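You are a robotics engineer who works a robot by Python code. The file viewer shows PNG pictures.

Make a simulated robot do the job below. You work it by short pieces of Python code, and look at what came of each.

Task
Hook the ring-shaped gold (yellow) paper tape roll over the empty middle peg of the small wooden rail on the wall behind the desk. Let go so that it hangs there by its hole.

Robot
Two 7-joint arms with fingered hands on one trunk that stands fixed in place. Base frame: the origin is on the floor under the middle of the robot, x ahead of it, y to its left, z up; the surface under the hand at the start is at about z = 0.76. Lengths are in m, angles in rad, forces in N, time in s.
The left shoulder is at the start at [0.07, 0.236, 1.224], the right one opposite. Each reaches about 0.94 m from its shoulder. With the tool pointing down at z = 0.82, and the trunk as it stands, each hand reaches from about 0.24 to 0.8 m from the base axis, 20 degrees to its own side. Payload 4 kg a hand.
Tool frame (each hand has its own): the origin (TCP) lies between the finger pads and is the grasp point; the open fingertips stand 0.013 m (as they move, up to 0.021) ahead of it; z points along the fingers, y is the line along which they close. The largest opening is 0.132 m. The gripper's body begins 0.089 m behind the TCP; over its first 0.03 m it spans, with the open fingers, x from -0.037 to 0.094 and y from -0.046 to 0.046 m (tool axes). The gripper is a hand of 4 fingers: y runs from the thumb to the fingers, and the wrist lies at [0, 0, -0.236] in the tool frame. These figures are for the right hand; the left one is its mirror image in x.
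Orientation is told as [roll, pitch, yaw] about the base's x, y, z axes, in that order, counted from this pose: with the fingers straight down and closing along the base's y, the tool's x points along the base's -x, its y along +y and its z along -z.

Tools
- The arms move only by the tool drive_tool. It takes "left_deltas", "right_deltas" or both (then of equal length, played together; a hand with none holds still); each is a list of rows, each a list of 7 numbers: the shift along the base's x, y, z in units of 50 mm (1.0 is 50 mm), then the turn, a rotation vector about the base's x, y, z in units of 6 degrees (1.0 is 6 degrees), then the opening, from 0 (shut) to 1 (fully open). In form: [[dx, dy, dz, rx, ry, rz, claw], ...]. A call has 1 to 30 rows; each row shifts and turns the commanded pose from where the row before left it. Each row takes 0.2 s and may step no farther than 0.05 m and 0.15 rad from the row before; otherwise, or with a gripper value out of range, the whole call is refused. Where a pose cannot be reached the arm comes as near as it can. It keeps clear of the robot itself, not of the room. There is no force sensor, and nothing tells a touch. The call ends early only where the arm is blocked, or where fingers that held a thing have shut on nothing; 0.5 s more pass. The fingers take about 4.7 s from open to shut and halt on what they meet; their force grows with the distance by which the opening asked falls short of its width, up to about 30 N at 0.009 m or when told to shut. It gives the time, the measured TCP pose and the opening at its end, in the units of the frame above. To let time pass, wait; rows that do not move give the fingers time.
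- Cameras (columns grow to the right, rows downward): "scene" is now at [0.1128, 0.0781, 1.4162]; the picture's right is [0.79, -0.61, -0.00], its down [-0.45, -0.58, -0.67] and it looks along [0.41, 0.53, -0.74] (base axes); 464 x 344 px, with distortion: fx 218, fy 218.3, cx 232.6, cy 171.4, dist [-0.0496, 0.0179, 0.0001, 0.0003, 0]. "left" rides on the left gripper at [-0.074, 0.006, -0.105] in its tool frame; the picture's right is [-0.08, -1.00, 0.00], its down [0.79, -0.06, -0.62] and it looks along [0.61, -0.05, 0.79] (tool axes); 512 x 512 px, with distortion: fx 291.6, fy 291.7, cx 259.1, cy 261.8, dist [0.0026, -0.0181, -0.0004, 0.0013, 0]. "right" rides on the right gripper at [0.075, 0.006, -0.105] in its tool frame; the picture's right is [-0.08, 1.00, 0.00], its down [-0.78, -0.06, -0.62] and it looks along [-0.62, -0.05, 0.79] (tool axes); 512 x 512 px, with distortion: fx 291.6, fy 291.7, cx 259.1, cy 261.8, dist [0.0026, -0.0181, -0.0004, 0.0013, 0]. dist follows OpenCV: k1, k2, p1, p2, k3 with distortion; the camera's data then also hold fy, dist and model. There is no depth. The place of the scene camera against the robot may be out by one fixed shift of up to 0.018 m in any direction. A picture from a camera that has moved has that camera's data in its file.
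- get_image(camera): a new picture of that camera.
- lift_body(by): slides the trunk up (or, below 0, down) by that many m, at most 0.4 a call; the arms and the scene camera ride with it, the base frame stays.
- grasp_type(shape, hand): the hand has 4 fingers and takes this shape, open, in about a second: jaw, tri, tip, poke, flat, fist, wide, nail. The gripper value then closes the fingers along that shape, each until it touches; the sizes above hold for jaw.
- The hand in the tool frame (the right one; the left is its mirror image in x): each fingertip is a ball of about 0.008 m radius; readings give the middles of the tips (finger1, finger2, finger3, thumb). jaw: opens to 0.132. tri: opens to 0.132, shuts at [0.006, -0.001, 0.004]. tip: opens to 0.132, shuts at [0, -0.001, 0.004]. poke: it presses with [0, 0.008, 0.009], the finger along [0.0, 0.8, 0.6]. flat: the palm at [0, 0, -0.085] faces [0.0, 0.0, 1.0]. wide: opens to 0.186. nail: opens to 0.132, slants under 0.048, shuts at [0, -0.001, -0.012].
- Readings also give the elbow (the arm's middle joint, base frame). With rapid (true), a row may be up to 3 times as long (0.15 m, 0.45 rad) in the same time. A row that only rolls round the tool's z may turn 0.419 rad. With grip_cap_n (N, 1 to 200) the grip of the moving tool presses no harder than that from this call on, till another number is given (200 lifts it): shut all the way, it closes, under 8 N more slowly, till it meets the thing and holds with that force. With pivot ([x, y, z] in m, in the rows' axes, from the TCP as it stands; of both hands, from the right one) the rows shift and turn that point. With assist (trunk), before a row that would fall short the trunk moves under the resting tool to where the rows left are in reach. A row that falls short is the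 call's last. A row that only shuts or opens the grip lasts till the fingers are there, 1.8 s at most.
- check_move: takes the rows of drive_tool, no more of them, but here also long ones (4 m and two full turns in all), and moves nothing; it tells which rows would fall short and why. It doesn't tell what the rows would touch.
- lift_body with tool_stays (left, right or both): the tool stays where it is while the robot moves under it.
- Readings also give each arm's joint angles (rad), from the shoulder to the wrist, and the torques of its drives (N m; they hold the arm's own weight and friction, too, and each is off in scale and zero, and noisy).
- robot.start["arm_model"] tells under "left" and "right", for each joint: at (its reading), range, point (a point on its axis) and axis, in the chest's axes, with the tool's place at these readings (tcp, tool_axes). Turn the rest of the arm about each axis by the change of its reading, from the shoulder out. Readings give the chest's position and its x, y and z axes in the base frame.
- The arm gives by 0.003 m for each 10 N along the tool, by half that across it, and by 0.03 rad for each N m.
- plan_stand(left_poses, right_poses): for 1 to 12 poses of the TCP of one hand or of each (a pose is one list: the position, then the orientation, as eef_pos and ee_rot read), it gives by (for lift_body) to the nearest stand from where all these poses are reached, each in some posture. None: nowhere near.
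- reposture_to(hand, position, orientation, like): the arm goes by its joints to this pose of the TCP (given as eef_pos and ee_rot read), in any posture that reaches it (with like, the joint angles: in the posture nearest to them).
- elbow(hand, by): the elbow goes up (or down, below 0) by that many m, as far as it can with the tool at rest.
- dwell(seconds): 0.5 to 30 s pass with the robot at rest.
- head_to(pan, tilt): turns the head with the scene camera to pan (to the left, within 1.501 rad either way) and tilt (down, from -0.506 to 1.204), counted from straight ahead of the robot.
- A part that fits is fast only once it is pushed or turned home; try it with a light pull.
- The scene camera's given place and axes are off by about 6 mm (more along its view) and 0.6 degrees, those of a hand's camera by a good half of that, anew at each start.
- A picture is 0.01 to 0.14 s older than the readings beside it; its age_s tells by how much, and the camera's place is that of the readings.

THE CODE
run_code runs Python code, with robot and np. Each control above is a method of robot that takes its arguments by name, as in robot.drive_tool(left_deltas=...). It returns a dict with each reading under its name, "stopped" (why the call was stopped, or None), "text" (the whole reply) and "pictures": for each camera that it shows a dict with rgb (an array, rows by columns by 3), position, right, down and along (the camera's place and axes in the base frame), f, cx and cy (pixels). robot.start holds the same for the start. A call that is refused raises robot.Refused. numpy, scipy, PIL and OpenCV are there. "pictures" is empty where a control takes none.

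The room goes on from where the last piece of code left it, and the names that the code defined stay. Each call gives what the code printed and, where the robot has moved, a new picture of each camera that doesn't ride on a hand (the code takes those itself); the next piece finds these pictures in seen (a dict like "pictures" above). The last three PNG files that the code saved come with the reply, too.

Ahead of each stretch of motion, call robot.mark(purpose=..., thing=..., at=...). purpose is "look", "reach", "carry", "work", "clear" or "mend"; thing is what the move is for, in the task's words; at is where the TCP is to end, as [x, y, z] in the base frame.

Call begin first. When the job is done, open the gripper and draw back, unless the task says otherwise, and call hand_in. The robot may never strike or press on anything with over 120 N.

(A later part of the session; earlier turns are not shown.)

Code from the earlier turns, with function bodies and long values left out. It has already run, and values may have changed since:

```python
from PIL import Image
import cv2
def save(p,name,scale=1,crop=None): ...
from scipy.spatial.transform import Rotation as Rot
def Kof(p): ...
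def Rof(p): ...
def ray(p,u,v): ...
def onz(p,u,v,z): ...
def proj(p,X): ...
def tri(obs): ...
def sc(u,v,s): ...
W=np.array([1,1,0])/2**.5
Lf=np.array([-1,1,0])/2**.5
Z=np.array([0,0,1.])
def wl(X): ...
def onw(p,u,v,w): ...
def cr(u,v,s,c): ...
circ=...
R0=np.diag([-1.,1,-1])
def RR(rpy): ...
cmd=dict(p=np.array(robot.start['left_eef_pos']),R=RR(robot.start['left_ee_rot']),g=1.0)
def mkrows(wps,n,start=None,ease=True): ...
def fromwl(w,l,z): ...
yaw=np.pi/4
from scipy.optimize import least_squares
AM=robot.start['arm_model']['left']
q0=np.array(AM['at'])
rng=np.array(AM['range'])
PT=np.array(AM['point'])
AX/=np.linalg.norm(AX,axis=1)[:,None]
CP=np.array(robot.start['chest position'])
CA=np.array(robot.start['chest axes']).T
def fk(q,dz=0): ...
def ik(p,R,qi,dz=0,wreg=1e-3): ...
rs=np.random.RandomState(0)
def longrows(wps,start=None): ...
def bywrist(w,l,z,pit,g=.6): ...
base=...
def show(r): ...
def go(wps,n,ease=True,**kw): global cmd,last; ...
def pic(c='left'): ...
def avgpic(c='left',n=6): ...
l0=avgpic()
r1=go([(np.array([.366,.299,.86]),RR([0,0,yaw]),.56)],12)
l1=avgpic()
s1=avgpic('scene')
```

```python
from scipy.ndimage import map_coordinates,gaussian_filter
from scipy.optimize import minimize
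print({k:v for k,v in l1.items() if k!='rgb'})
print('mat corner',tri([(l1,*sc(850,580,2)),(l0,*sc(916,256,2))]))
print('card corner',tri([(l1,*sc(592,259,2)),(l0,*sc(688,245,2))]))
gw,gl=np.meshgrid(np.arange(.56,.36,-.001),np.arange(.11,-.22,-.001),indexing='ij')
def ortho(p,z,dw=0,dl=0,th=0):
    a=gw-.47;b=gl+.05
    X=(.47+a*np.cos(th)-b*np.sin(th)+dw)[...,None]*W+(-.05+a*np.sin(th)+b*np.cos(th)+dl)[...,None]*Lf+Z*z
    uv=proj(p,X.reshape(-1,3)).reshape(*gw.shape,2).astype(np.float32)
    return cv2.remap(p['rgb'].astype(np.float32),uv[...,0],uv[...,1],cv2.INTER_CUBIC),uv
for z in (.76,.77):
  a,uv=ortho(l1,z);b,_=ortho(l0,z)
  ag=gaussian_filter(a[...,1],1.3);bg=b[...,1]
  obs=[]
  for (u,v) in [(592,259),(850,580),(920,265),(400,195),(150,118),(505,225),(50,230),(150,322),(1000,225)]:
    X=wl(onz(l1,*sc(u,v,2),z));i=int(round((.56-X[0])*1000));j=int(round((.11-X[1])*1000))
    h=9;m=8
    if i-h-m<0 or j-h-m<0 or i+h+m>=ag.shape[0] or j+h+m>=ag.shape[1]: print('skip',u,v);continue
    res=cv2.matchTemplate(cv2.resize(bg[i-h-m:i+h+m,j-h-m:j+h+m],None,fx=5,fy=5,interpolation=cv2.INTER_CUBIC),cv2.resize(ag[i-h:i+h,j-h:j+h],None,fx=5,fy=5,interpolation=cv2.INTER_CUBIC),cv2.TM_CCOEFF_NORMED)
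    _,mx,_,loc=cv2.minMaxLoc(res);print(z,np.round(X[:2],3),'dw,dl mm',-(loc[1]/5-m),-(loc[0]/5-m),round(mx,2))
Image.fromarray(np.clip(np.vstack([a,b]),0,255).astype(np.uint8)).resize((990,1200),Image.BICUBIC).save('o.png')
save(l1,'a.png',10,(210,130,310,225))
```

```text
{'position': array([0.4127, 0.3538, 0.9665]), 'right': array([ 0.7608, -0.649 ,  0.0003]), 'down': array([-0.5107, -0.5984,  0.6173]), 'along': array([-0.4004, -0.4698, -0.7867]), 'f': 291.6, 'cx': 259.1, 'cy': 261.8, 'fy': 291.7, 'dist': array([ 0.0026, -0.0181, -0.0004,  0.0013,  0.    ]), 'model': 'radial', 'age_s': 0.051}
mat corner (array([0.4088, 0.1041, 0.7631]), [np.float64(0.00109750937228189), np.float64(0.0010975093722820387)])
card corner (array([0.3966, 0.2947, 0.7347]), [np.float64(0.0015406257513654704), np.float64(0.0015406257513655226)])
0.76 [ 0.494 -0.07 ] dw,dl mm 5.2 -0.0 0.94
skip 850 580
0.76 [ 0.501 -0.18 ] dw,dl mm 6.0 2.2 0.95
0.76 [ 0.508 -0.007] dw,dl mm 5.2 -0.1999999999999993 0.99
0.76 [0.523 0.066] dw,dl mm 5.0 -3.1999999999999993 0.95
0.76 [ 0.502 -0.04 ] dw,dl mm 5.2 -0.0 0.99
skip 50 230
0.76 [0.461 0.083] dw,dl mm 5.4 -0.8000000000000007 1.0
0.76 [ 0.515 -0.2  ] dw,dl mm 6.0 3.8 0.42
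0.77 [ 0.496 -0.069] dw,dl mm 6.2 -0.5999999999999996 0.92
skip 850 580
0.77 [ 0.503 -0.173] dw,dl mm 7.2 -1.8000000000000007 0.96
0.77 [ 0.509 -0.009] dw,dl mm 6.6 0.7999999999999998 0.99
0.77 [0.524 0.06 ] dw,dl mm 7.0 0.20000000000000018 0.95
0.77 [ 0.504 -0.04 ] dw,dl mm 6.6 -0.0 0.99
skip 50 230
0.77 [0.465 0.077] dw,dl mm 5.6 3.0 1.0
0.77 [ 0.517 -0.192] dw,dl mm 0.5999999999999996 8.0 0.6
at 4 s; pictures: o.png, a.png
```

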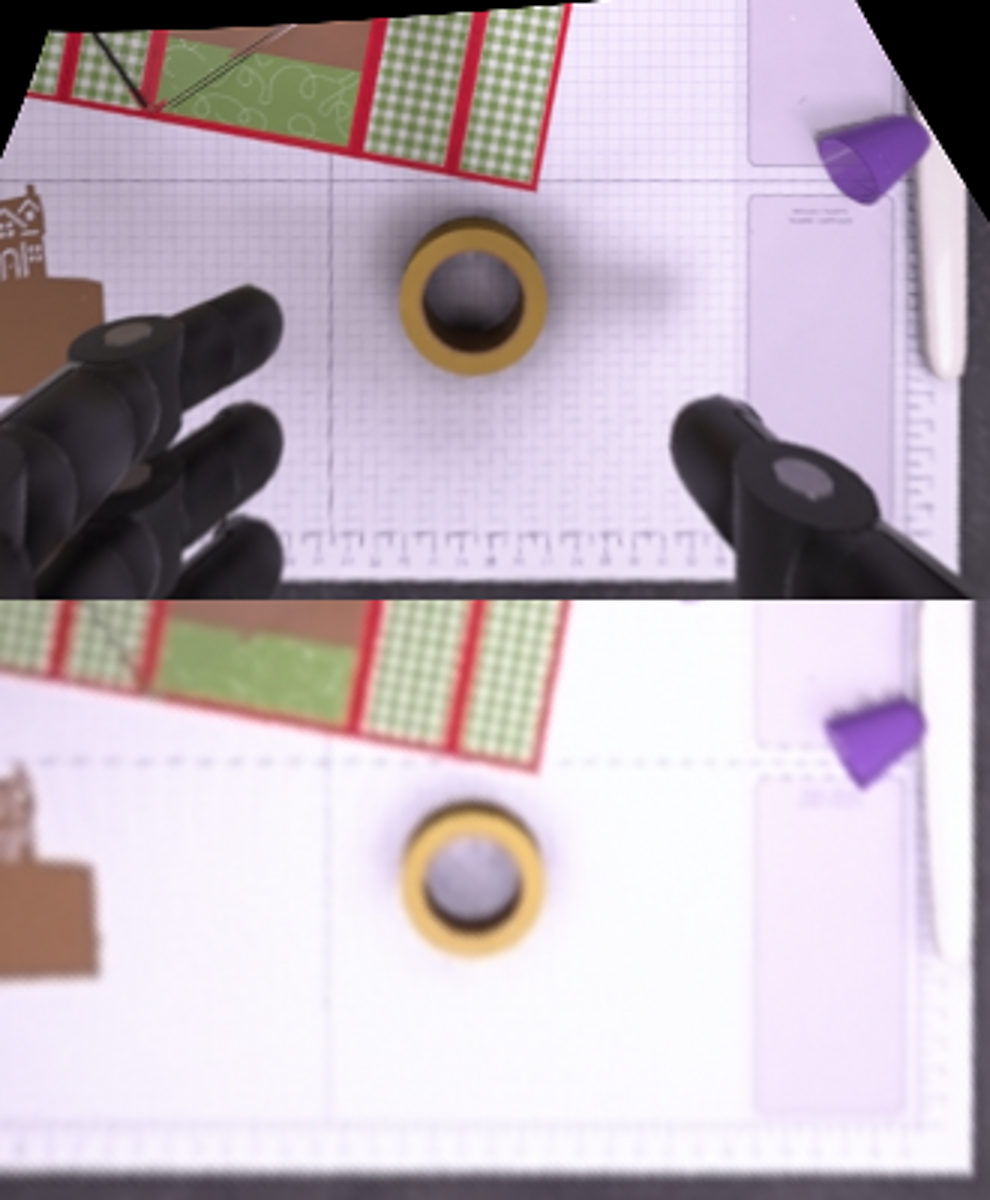

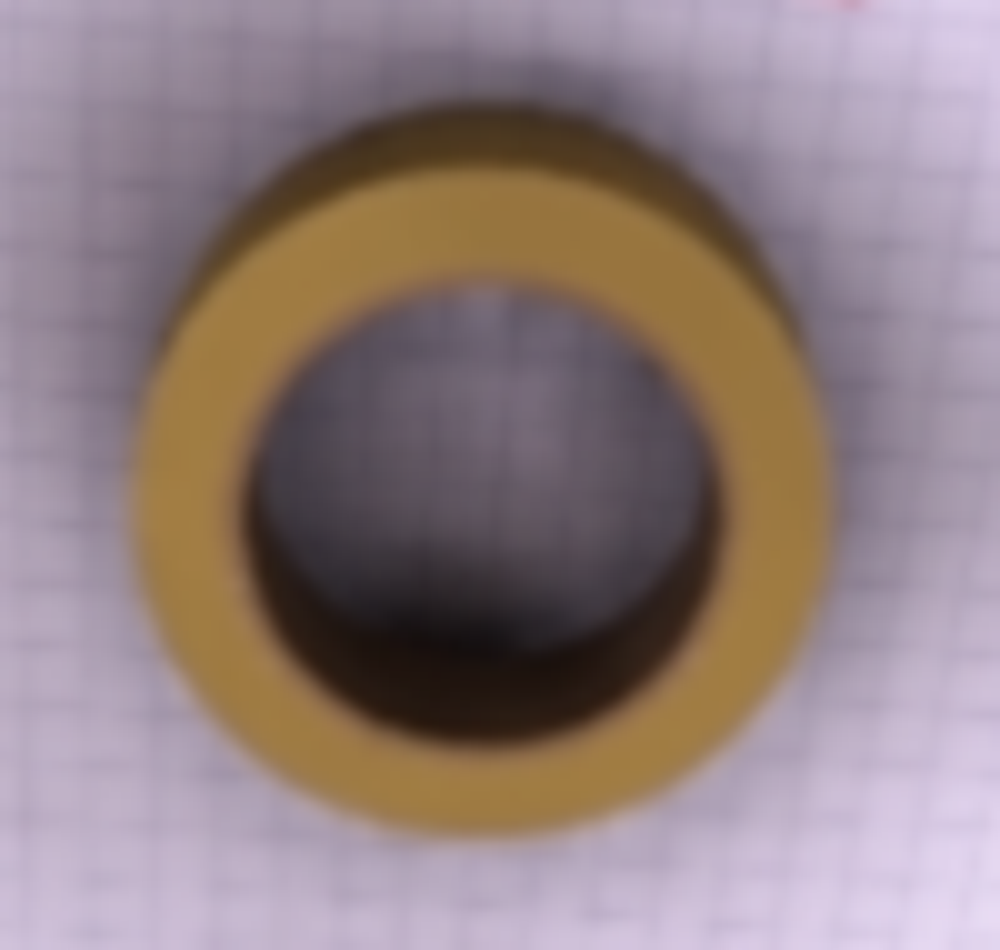

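```python
def toolR(r): return RR(r['left_ee_rot']).as_matrix()@R0
def tips(r): return np.array(r['left_eef_pos'])+np.array(r['left_fingertips'])@toolR(r).T
def overlay(p,name,curves,scale=2,crop=(0,0,512,512)):
    im=Image.fromarray(p['rgb']).crop(crop);im=np.array(im.resize((int(im.width*scale),int(im.height*scale)),Image.BICUBIC))
    im=(255*(im/255.)**.7).astype(np.uint8)
    for c in curves:
        uv=(proj(p,c)-np.array(crop[:2])+.5)*scale-.5
        for u,v in uv:
            if abs(u)<5000 and abs(v)<5000: cv2.circle(im,(int(round(u)),int(round(v))),1,(0,255,255),-1)
    Image.fromarray(im).save(name)
def circle(c,n,r,k=40):
    n=n/np.linalg.norm(n);a=np.cross(n,[.3,.5,.81]);a/=np.linalg.norm(a);b=np.cross(n,a);t=np.linspace(0,2*np.pi,k,endpoint=False)
    return c+r*(np.cos(t)[:,None]*a+np.sin(t)[:,None]*b)
overlay(l1,'a.png',[circle(t,t-l1['position'],.008) for t in tips(r1)],5,(120,130,400,310))
c=(210,130)
outer=[(133,505),(836,505),(487,166),(483,839),(235,270),(735,270),(238,745),(730,745)]
inner=[(241,510),(727,510),(485,281),(483,748)]
for z in (.775,.778,.781):
    o=circ(np.array([wl(onz(l1,*cr(*uv,10,c),z)) for uv in outer])[:,:2]);i=circ(np.array([wl(onz(l1,*cr(*uv,10,c),z)) for uv in inner])[:,:2])
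    print(z,o,i[:2])
    print(' bottom z',wl(onw(l1,*cr(490,101,10,c),o[0][0]+o[1]/2)),wl(onw(l1,*cr(485,655,10,c),i[0][0]-i[1]/2)))
overlay(s1,'b.png',[circle(t,t-s1['position'],.008,12) for t in tips(r1)]+[circle(fromwl(*o[0],.778),Z,.024)],12,(220,180,295,245))
```

```text
0.775 (array([ 0.4613, -0.0473]), np.float64(0.04815857945871653), array([ 0.    ,  0.    ,  0.0001, -0.0001, -0.0001, -0.0001,  0.0001,
        0.    ])) (array([ 0.4614, -0.0473]), np.float64(0.03343469107958889))
 bottom z [ 0.4854 -0.0458  0.7604] [ 0.4447 -0.0486  0.7596]
0.778 (array([ 0.4625, -0.0472]), np.float64(0.04740413696066495), array([ 0.    ,  0.    ,  0.0001, -0.0001, -0.0001, -0.0001,  0.0001,
        0.    ])) (array([ 0.4627, -0.0472]), np.float64(0.032910910018288074))
 bottom z [ 0.4862 -0.0457  0.7636] [ 0.4463 -0.0485  0.7628]
0.781 (array([ 0.4638, -0.0471]), np.float64(0.04664969446261205), array([ 0.    ,  0.    ,  0.0001, -0.0001, -0.0001, -0.0001,  0.0001,
        0.    ])) (array([ 0.464 , -0.0471]), np.float64(0.03238712895699342))
 bottom z [ 0.4871 -0.0457  0.7669] [ 0.4478 -0.0484  0.7661]
at 4 s; pictures: a.png, b.png
```

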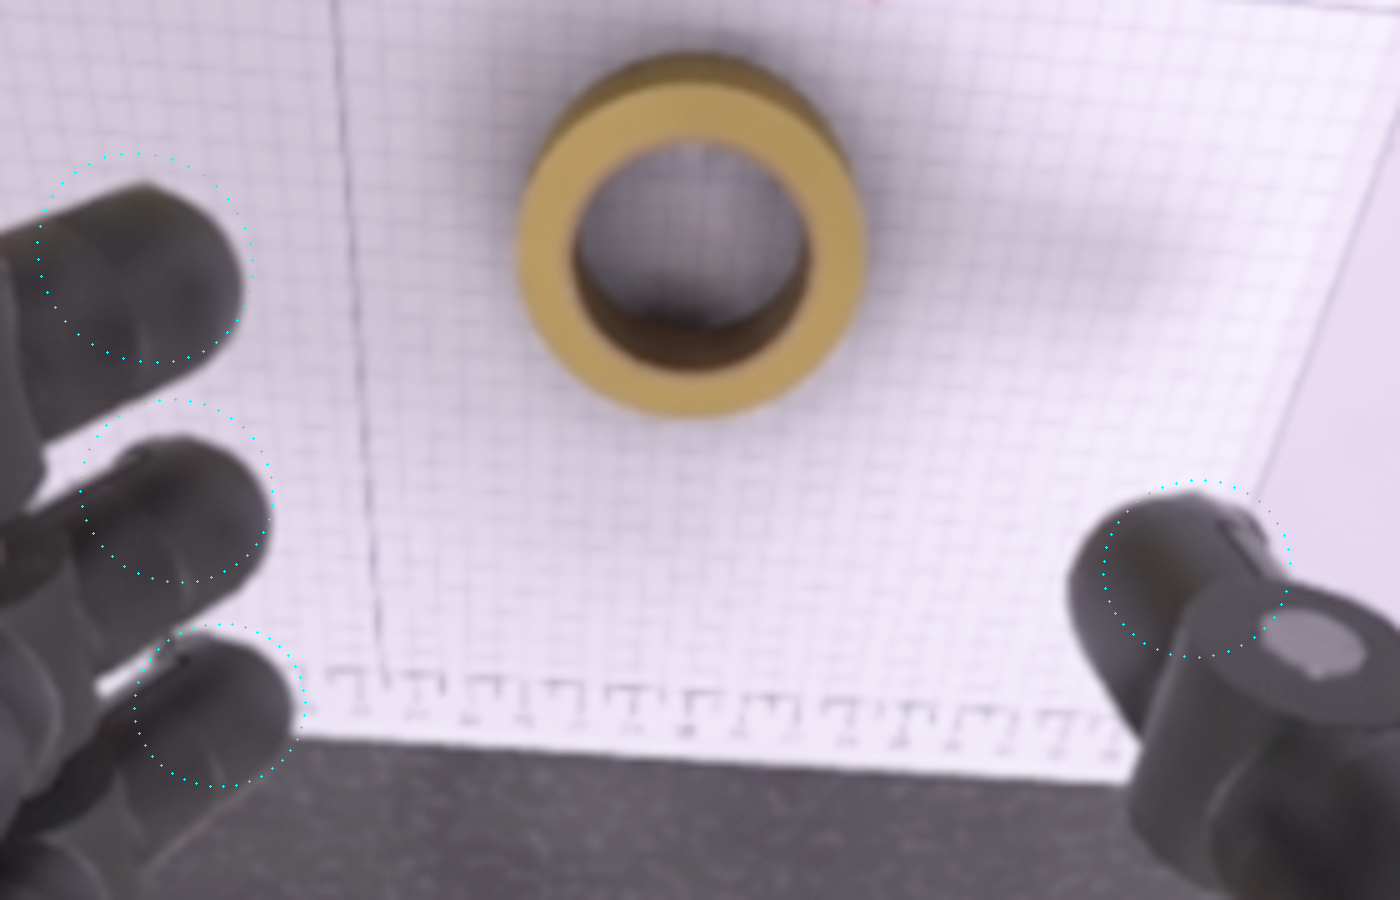

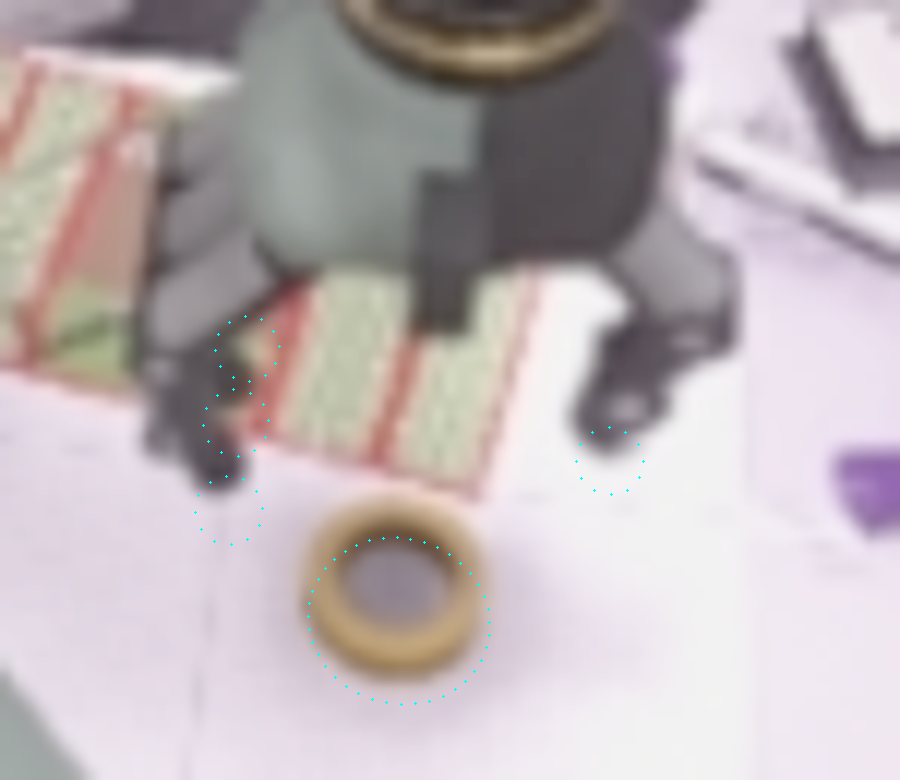

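```python
pg=fromwl(.463,-.048,.777);print(pg)
robot.mark(purpose='reach',thing='gold paper tape roll',at=[float(x) for x in pg])
r2=go([(fromwl(.4635,-.048,.81),RR([0,0,yaw]),.54),(pg,RR([0,0,yaw]),.5)],6)
l2=pic();save(l2,'l2.png',2)
if r2['stopped'] is None:
    r3=robot.drive_tool(left_deltas=[[0,0,0,0,0,0,0.0]],grip_cap_n=10);cmd['g']=0.0;show(r3);print(r3['text'])
    l3=avgpic();save(l3,'l3.png',2)
```

```text
[0.3613 0.2934 0.777 ]
stopped None
time 5.3
left_eef_pos [0.3613, 0.293, 0.7853]
left_ee_rot [-0.026, -0.001, 0.786]
left_finger_gap 0.0645
left_fingertips [[-0.0235, 0.0403, 0.004], [0.0011, 0.0406, 0.0051], [0.0224, 0.041, 0.0051], [-0.0003, -0.0406, 0.0023]]
left_joint angles [-1.08, 2.367, 0.363, 2.262, -0.661, -0.208, -1.185]
left_joint torques [9.25, 4.58, -0.11, -0.86, -0.6, -0.17, 0.21]
left_elbow [0.3105, 0.471, 1.3192]
chest position [0.0025, 0.001, 1.2231]
stopped None
time 8.4
left_eef_pos [0.3635, 0.2913, 0.7861]
left_ee_rot [-0.032, -0.002, 0.785]
left_finger_gap 0.0295
left_fingertips [[-0.0227, 0.0036, 0.0031], [0.0007, 0.0105, 0.006], [0.0228, 0.0032, 0.0032], [0.0006, -0.0379, 0.0024]]
left_joint angles [-1.08, 2.365, 0.365, 2.264, -0.658, -0.209, -1.187]
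left_joint torques [8.62, 4.73, -1.2, -0.72, -1.73, 0.3, 0.25]
left_elbow [0.3105, 0.471, 1.3192]
chest position [0.0029, 0.0005, 1.2242]
time: 8.4
left_eef_pos: [0.3635, 0.2913, 0.7861]
left_ee_rot: [-0.032, -0.002, 0.785]
left_finger_gap: 0.0295
left_shape: jaw
left_fingertips: [[-0.0227, 0.0036, 0.0031], [0.0007, 0.0105, 0.006], [0.0228, 0.0032, 0.0032], [0.0006, -0.0379, 0.0024]]
left_joint angles: [-1.08, 2.365, 0.365, 2.264, -0.658, -0.209, -1.187]
left_joint torques: [8.62, 4.73, -1.2, -0.72, -1.73, 0.3, 0.25]
left_elbow: [0.3105, 0.471, 1.3192]
right_eef_pos: [0.5543, 0.0818, 1.1372]
right_ee_rot: [-0.003, 0.002, -0.001]
right_finger_gap: 0.1317
right_shape: jaw
right_fingertips: [[0.0226, 0.0746, 0.0049], [0.0005, 0.0737, 0.005], [-0.0223, 0.0737, 0.0053], [-0.0007, -0.0741, 0.004]]
right_joint angles: [2.248, -0.248, -2.033, 0.986, -1.463, 0.885, 1.121]
right_joint torques: [16.2, 10.3, 2.13, -4.33, -0.02, -0.02, 0.2]
right_elbow: [0.3377, -0.1228, 1.4196]
left joints allow a turn about the tool's z of: [1.745, -4.189]
trunk travel left (down, up): [-0.703, 0.237]
chest position: [0.0029, 0.0005, 1.2242]
chest axes: [[1.0, -0.0002, -0.0023], [0.0002, 1.0, -0.0004], [0.0023, 0.0004, 1.0]]
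head pan, tilt: [0.911, 0.831]
at 8 s; pictures: scene, l2.png, l3.png
```

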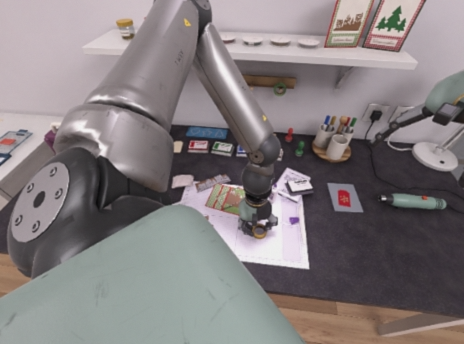

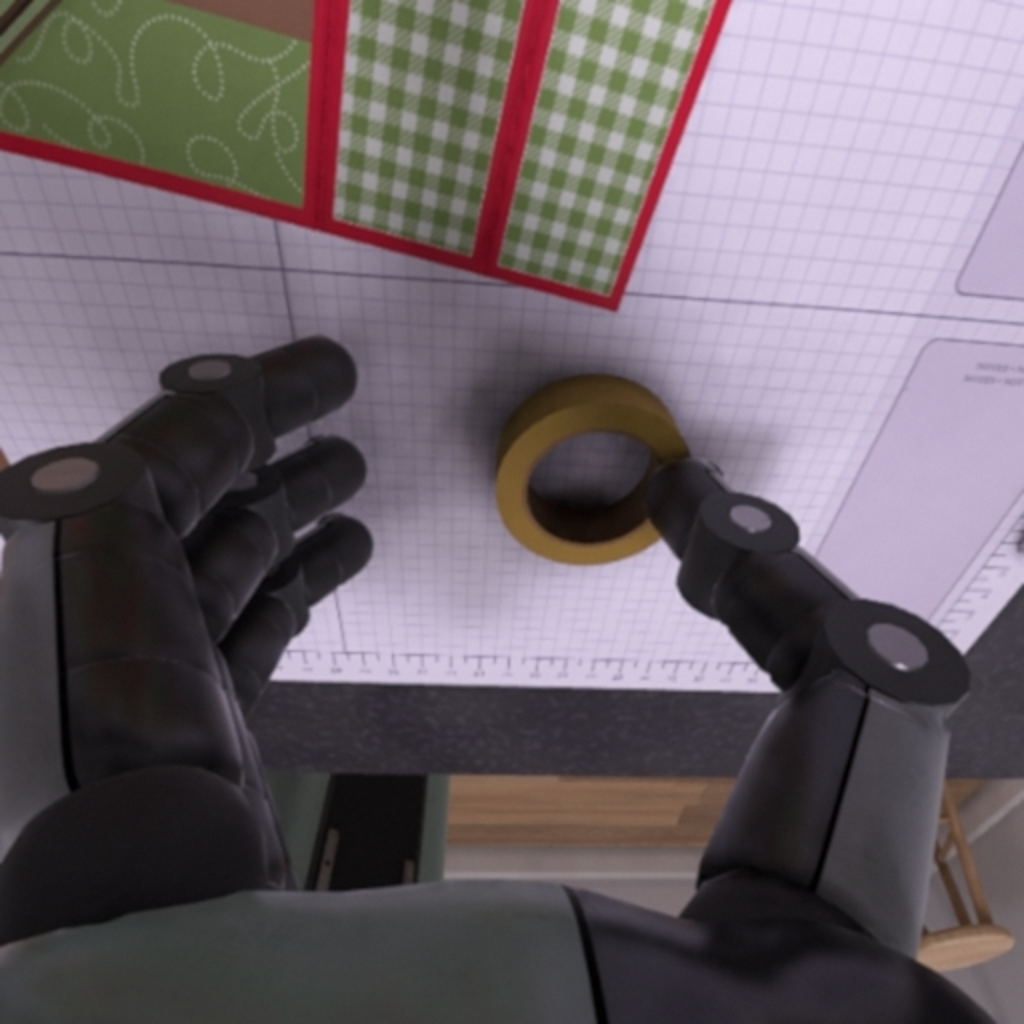

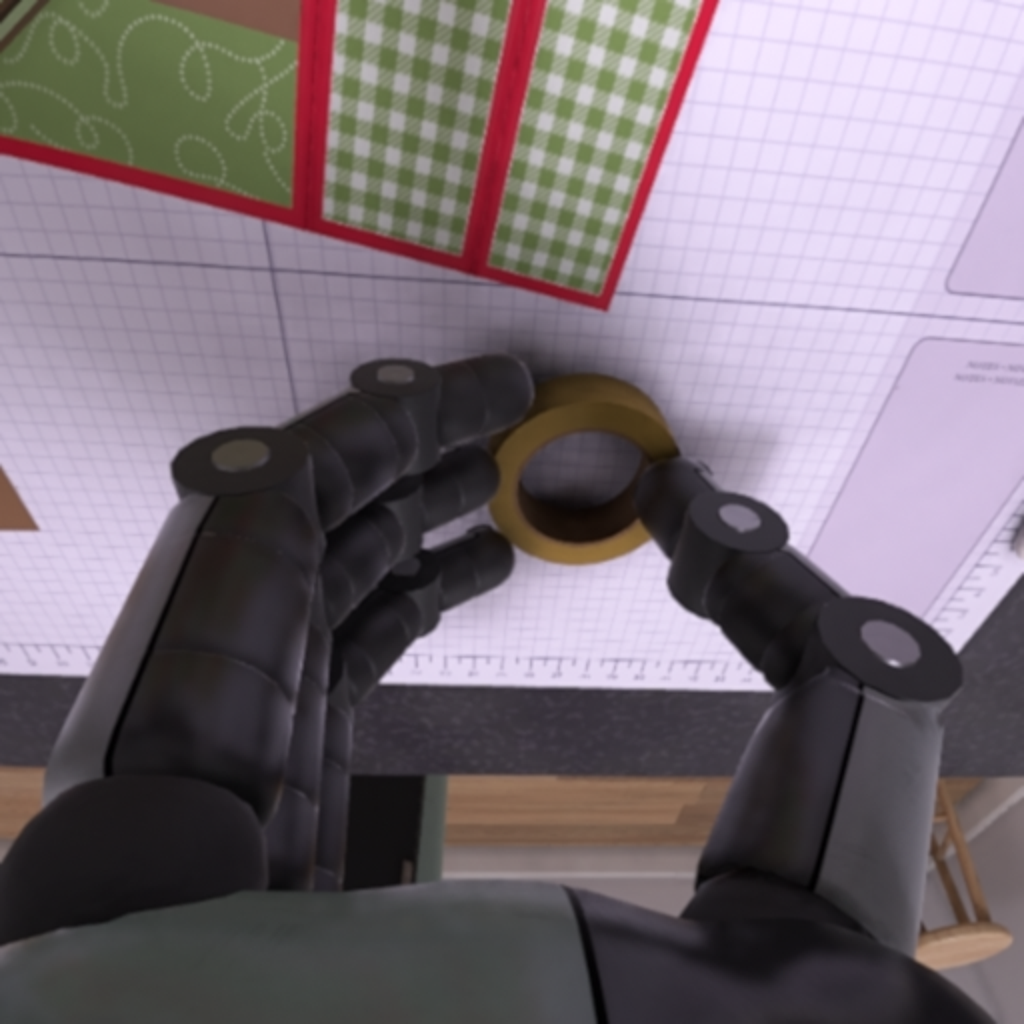

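```python
for z in (.76,.763,.767,.77):
    print(z,'card corner',wl(onz(l1,*sc(592,259,2),z)),wl(onz(l2,*sc(616,311,2),z)),wl(onz(l3,*sc(607,311,2),z)))
    print('   cross',wl(onz(l1,*sc(372,227,2),z)),wl(onz(l2,*sc(284,269,2),z)),wl(onz(l3,*sc(273,270,2),z)))
print(tri([(l1,*sc(592,259,2)),(l2,*sc(616,311,2)),(l3,*sc(607,311,2))]))
print(tri([(l1,*sc(372,227,2)),(l2,*sc(284,269,2)),(l3,*sc(273,270,2))]))
print([wl(t) for t in tips(r2)]);print([wl(t) for t in tips(r3)])
overlay(l2,'a.png',[circle(t,t-l2['position'],.008) for t in tips(r2)]+[circle(fromwl(.4625,-.0472,.778),Z,.0237)],6,(160,150,380,310))
overlay(l3,'b.png',[circle(t,t-l3['position'],.008) for t in tips(r3)],6,(160,150,380,310))
s3=avgpic('scene');overlay(s3,'c.png',[],12,(220,190,295,255))
```

```text
0.76 card corner [ 0.4938 -0.0699  0.76  ] [ 0.495  -0.0679  0.76  ] [ 0.4956 -0.0678  0.76  ]
   cross [0.4979 0.0022 0.76  ] [0.499  0.0034 0.76  ] [0.4994 0.0041 0.76  ]
0.763 card corner [ 0.4945 -0.0695  0.763 ] [ 0.4959 -0.0672  0.763 ] [ 0.4966 -0.0672  0.763 ]
   cross [0.4985 0.0016 0.763 ] [0.4998 0.0024 0.763 ] [0.5003 0.0031 0.763 ]
0.767 card corner [ 0.4954 -0.0689  0.767 ] [ 0.4972 -0.0663  0.767 ] [ 0.4978 -0.0663  0.767 ]
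   cross [0.4993 0.0007 0.767 ] [0.501 0.001 0.767] [0.5014 0.0017 0.767 ]
0.77 card corner [ 0.4961 -0.0685  0.77  ] [ 0.4981 -0.0657  0.77  ] [ 0.4988 -0.0657  0.77  ]
   cross [0.5    0.0001 0.77  ] [0.5018 0.     0.77  ] [0.5023 0.0006 0.77  ]
(array([0.3967, 0.2936, 0.7364]), [np.float64(0.00027966973802032825), np.float64(0.0003644906041287611), np.float64(0.0003074513948143033)])
(array([0.3524, 0.3548, 0.7652]), [np.float64(0.0012754482842058017), np.float64(0.0003343766492591057), np.float64(0.0010115828134932782)])
[array([ 0.4861, -0.0081,  0.7803]), array([ 0.4615, -0.0078,  0.7791]), array([ 0.4402, -0.0075,  0.7791]), array([ 0.463 , -0.0889,  0.7841])]
[array([ 0.4857, -0.0476,  0.7829]), array([ 0.4623, -0.0408,  0.7798]), array([ 0.4402, -0.0479,  0.7828]), array([ 0.4624, -0.089 ,  0.7849])]
at 8 s; pictures: a.png, b.png, c.png
```

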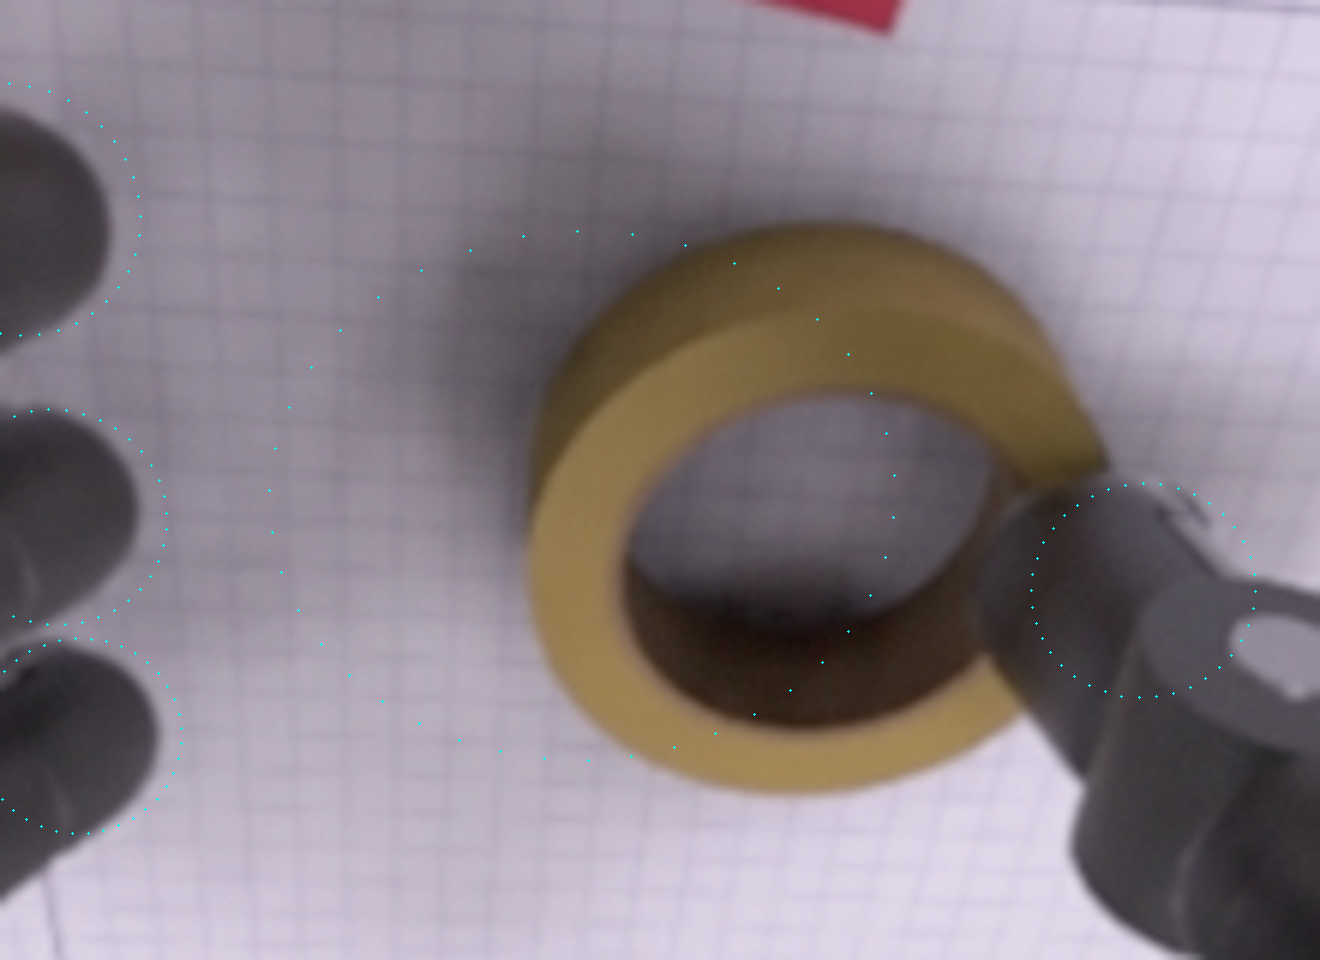

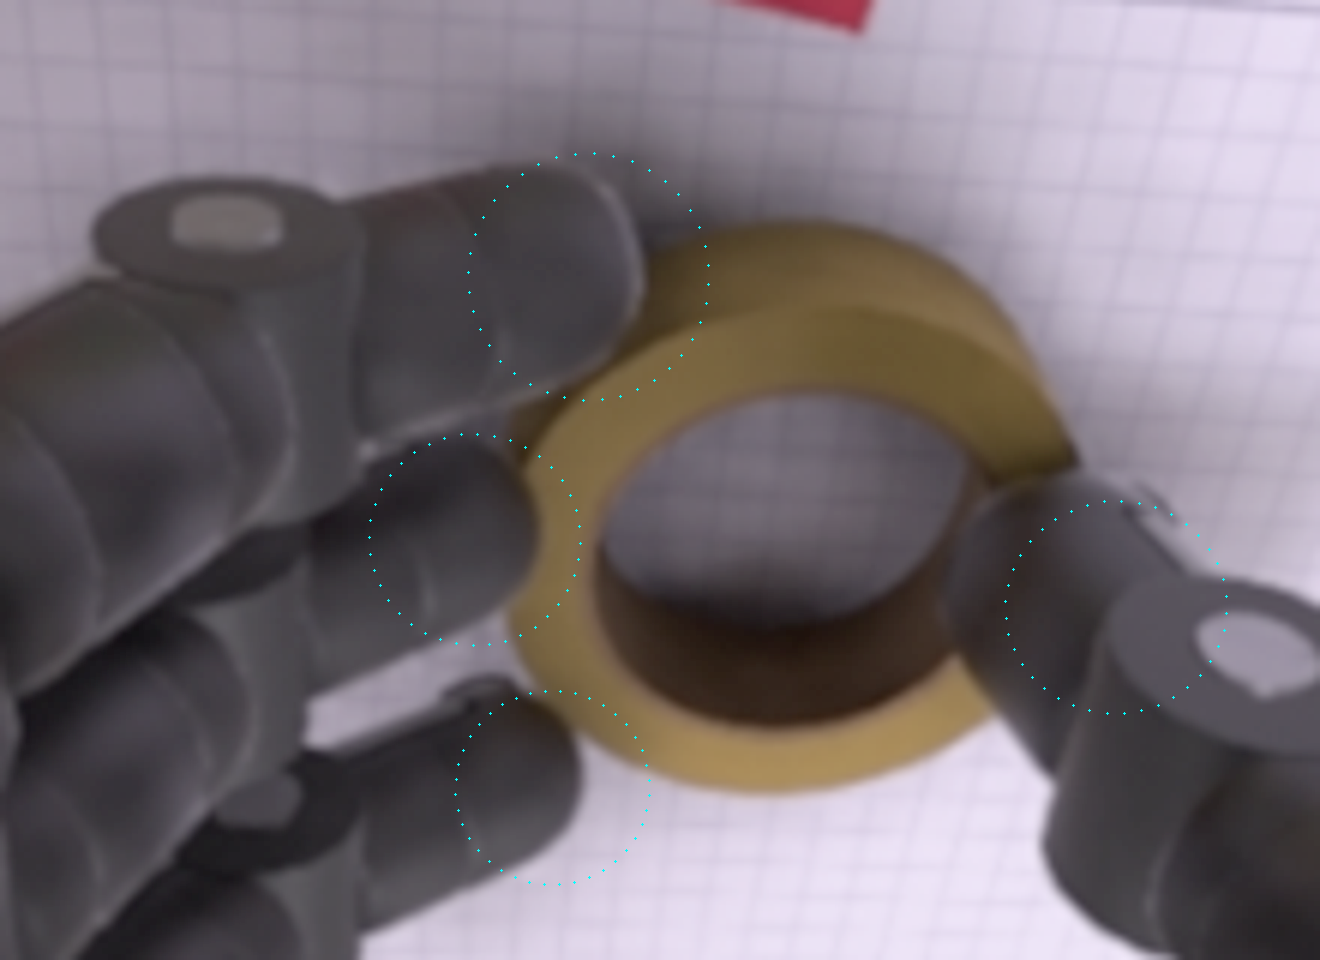

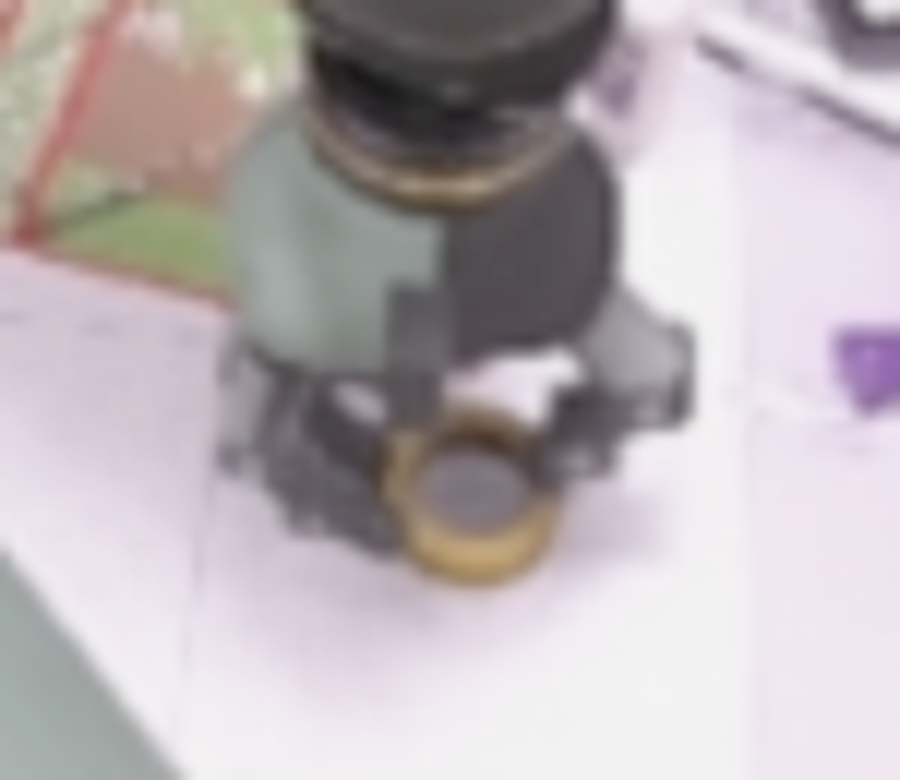

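```python
pm=fromwl(.462,-.066,.80)
robot.mark(purpose='mend',thing='gold paper tape roll',at=[float(x) for x in pm])
Rd=RR([0,0,yaw])
rows=[[0,0,.08,0,0,0,.48],[0,0,.06,0,0,0,.48],[0,0,.04,0,0,0,.48],[0,0,.06,0,0,0,.48],[0,0,.08,0,0,0,.5]]
st=dict(p=cmd['p']+Z*.016,R=Rd,g=.5)
rr,e=mkrows([(fromwl(.463,-.051,.798),Rd,.56),(pm,Rd,.58)],5,st)
r4=robot.drive_tool(left_deltas=rows+rr);cmd=e;show(r4)
l4=avgpic();save(l4,'l4.png',2)
overlay(l4,'a.png',[circle(t,t-l4['position'],.008) for t in tips(r4)]+[circle(fromwl(.4625,-.066,.778),Z,.0237)],6,(140,140,380,310))
```

```text
stopped None
time 10.6
left_eef_pos [0.373, 0.2817, 0.7996]
left_ee_rot [0.002, 0.0, 0.786]
left_finger_gap 0.0762
left_fingertips [[-0.0238, 0.0462, 0.0039], [0.0007, 0.0459, 0.0048], [0.0226, 0.0464, 0.0058], [0.0008, -0.0471, 0.0041]]
left_joint angles [-1.065, 2.419, 0.421, 2.257, -0.719, -0.143, -1.114]
left_joint torques [15.32, 5.02, 4.08, -1.04, -0.01, -0.27, 0.15]
left_elbow [0.32, 0.4583, 1.3304]
chest position [0.0034, 0.0016, 1.2247]
at 11 s; pictures: scene, l4.png, a.png
```

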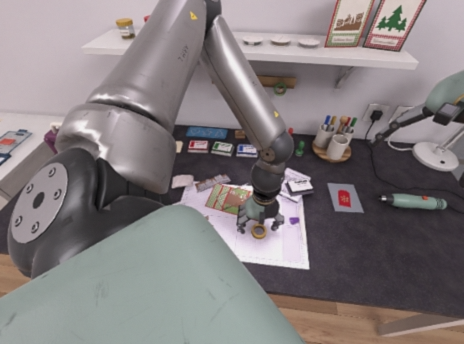

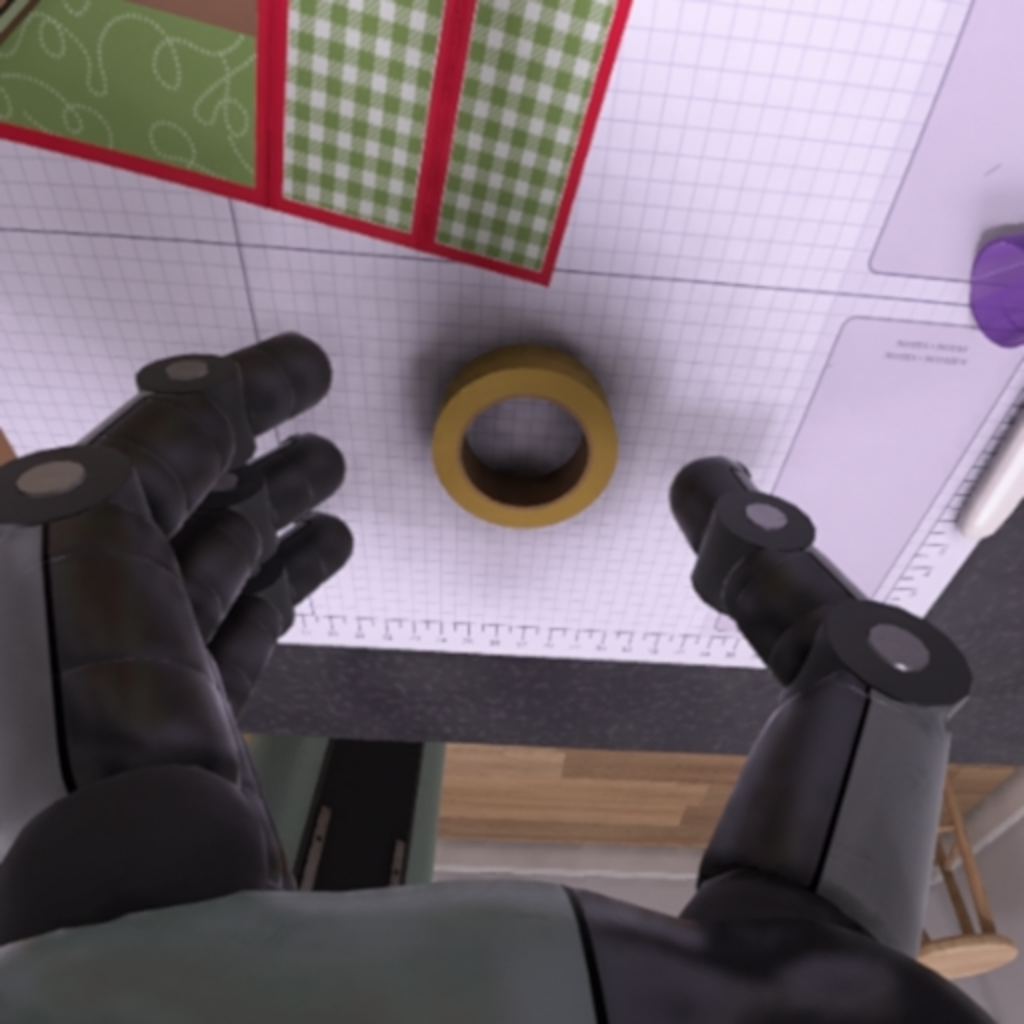

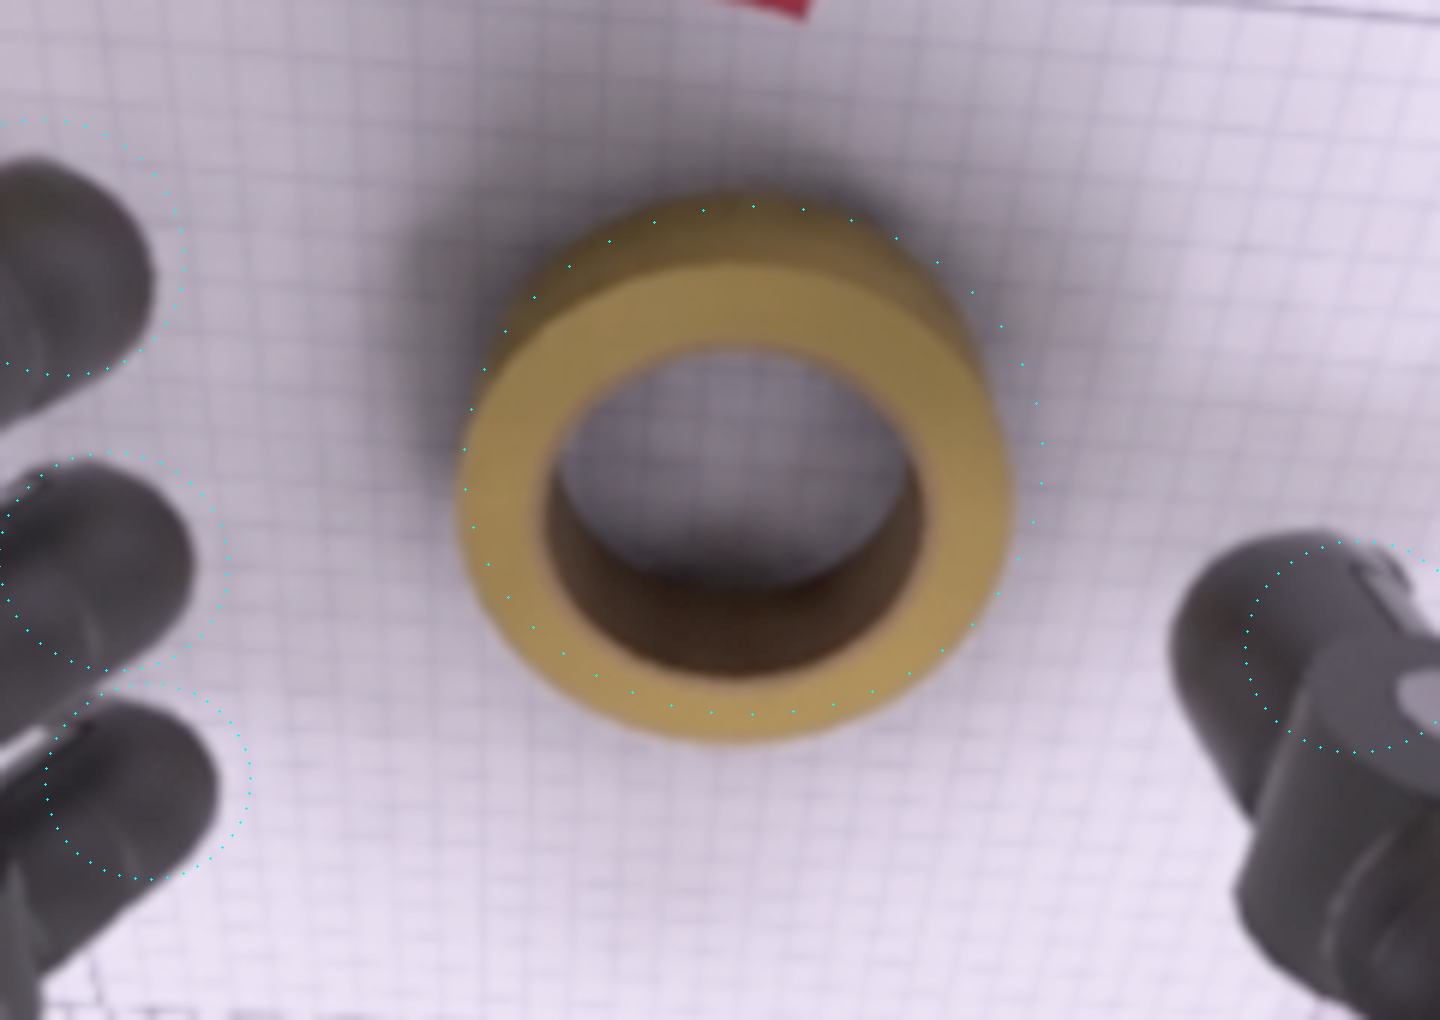

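```python
c=(140,140)
outer4=[(457,505),(1013,505),(735,264),(733,746)]
inner4=[(541,515),(928,515),(735,348),(735,681)]
for z in (.772,.775,.778):
    o=circ(np.array([wl(onz(l4,*cr(*uv,6,c),z)) for uv in outer4])[:,:2]);i=circ(np.array([wl(onz(l4,*cr(*uv,6,c),z)) for uv in inner4])[:,:2])
    o1=circ(np.array([wl(onz(l1,*cr(*uv,10,(210,130)),z)) for uv in outer])[:,:2])
    print(z,o[:2],i[:2],'l1 dia',o1[1])
print(wl(np.array(r4['left_eef_pos'])))
for z in (.756,.76,.764):
  a,uv=ortho(l1,z);b,_=ortho(l4,z)
  ag=a[...,1];bg=gaussian_filter(b[...,1],.5)
  for (u,v) in [(592,259),(810,283),(825,247),(400,195),(250,145),(505,225),(372,227)]:
    X=wl(onz(l1,*sc(u,v,2),z));i=int(round((.56-X[0])*1000));j=int(round((.11-X[1])*1000))
    h=9;m=4
    res=cv2.matchTemplate(cv2.resize(bg[i-h-m:i+h+m,j-h-m:j+h+m],None,fx=10,fy=10,interpolation=cv2.INTER_CUBIC),cv2.resize(ag[i-h:i+h,j-h:j+h],None,fx=10,fy=10,interpolation=cv2.INTER_CUBIC),cv2.TM_CCOEFF_NORMED)
    _,mx,_,loc=cv2.minMaxLoc(res);print(z,np.round(X[:2],3),'dw,dl mm',round(-(loc[1]/10-m),1),round(-(loc[0]/10-m),1),round(mx,2))
```

```text
0.772 (array([ 0.4547, -0.0652]), np.float64(0.0486827199322432)) (array([ 0.4549, -0.0652]), np.float64(0.03382720265673636)) l1 dia 0.04891302195675934
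0.775 (array([ 0.4565, -0.065 ]), np.float64(0.047576294479234595)) (array([ 0.4568, -0.065 ]), np.float64(0.033058402596369905)) l1 dia 0.04815857945871653
0.778 (array([ 0.4583, -0.0649]), np.float64(0.04646986902623388)) (array([ 0.4586, -0.0648]), np.float64(0.03228960253597967)) l1 dia 0.04740413696066495
[ 0.4629 -0.0646  0.7996]
0.756 [ 0.493 -0.07 ] dw,dl mm 0.6 2.4 0.99
0.756 [ 0.491 -0.147] dw,dl mm 0.3 2.6 0.97
0.756 [ 0.503 -0.148] dw,dl mm 0.4 2.4 0.96
0.756 [ 0.507 -0.006] dw,dl mm 0.5 2.4 1.0
0.756 [0.517 0.039] dw,dl mm 0.5 1.9 0.99
0.756 [ 0.501 -0.04 ] dw,dl mm 0.5 2.3 0.97
0.756 [0.497 0.003] dw,dl mm 0.6 2.7 0.89
0.76 [ 0.494 -0.07 ] dw,dl mm 0.8 2.1 0.98
0.76 [ 0.492 -0.145] dw,dl mm 0.5 2.9 0.96
0.76 [ 0.504 -0.146] dw,dl mm 0.6 2.9 0.96
0.76 [ 0.508 -0.007] dw,dl mm 0.6 1.7 0.99
0.76 [0.518 0.037] dw,dl mm 0.5 0.7 0.99
0.76 [ 0.502 -0.04 ] dw,dl mm 0.6 1.8 0.97
0.76 [0.498 0.002] dw,dl mm 0.6 1.7 0.92
0.764 [ 0.495 -0.069] dw,dl mm 1.0 1.9 0.98
0.764 [ 0.493 -0.143] dw,dl mm 0.7 3.2 0.96
0.764 [ 0.504 -0.144] dw,dl mm 0.7 3.1 0.96
0.764 [ 0.508 -0.008] dw,dl mm 0.7 0.9 0.99
0.764 [0.518 0.036] dw,dl mm 0.1 -2.5 0.99
0.764 [ 0.503 -0.04 ] dw,dl mm 0.8 1.2 0.97
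0.764 [0.499 0.001] dw,dl mm 0.7 0.9 0.94
at 11 s; pictures: none, as the robot has not moved
```

```python
pg=fromwl(.4585,-.068,.7765)
robot.mark(purpose='reach',thing='gold paper tape roll',at=[float(x) for x in pg])
r5=go([(pg,Rd,.55)],5)
l5=pic();save(l5,'l5.png',2)
if r5['stopped'] is None and r5['left_eef_pos'][2]<.7795 and abs(r5['left_ee_rot'][0])<.012:
    r6=robot.drive_tool(left_deltas=[[0,0,0,0,0,0,0.0]],grip_cap_n=10);cmd['g']=0.0;show(r6)
    l6=avgpic();save(l6,'l6.png',2)
    overlay(l6,'a.png',[],6,(140,140,380,310))
```

```text
stopped None
time 12.0
left_eef_pos [0.3704, 0.2758, 0.7775]
left_ee_rot [0.002, 0.0, 0.786]
left_finger_gap 0.0741
left_fingertips [[-0.0232, 0.0447, 0.005], [0.0002, 0.0438, 0.0047], [0.0226, 0.0447, 0.0064], [0.0008, -0.0471, 0.0041]]
left_joint angles [-1.141, 2.443, 0.428, 2.224, -0.684, -0.187, -1.114]
left_joint torques [15.82, 4.36, 4.23, -0.23, 0.06, -0.22, 0.15]
left_elbow [0.3308, 0.4469, 1.3124]
chest position [0.0034, 0.0017, 1.2247]
stopped None
time 14.9
left_eef_pos [0.3705, 0.2758, 0.7778]
left_ee_rot [0.002, 0.0, 0.786]
left_finger_gap 0.0346
left_fingertips [[-0.0233, 0.0189, 0.0055], [0.0003, 0.0286, 0.0049], [0.0234, 0.0136, 0.0051], [-0.0005, -0.0317, 0.0044]]
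left_joint angles [-1.141, 2.445, 0.428, 2.224, -0.686, -0.185, -1.112]
left_joint torques [15.15, 3.9, 3.84, 0.72, 0.08, -0.33, 0.19]
left_elbow [0.3308, 0.4469, 1.3124]
chest position [0.0034, 0.0016, 1.2247]
at 15 s; pictures: scene, l5.png, l6.png, a.png
```

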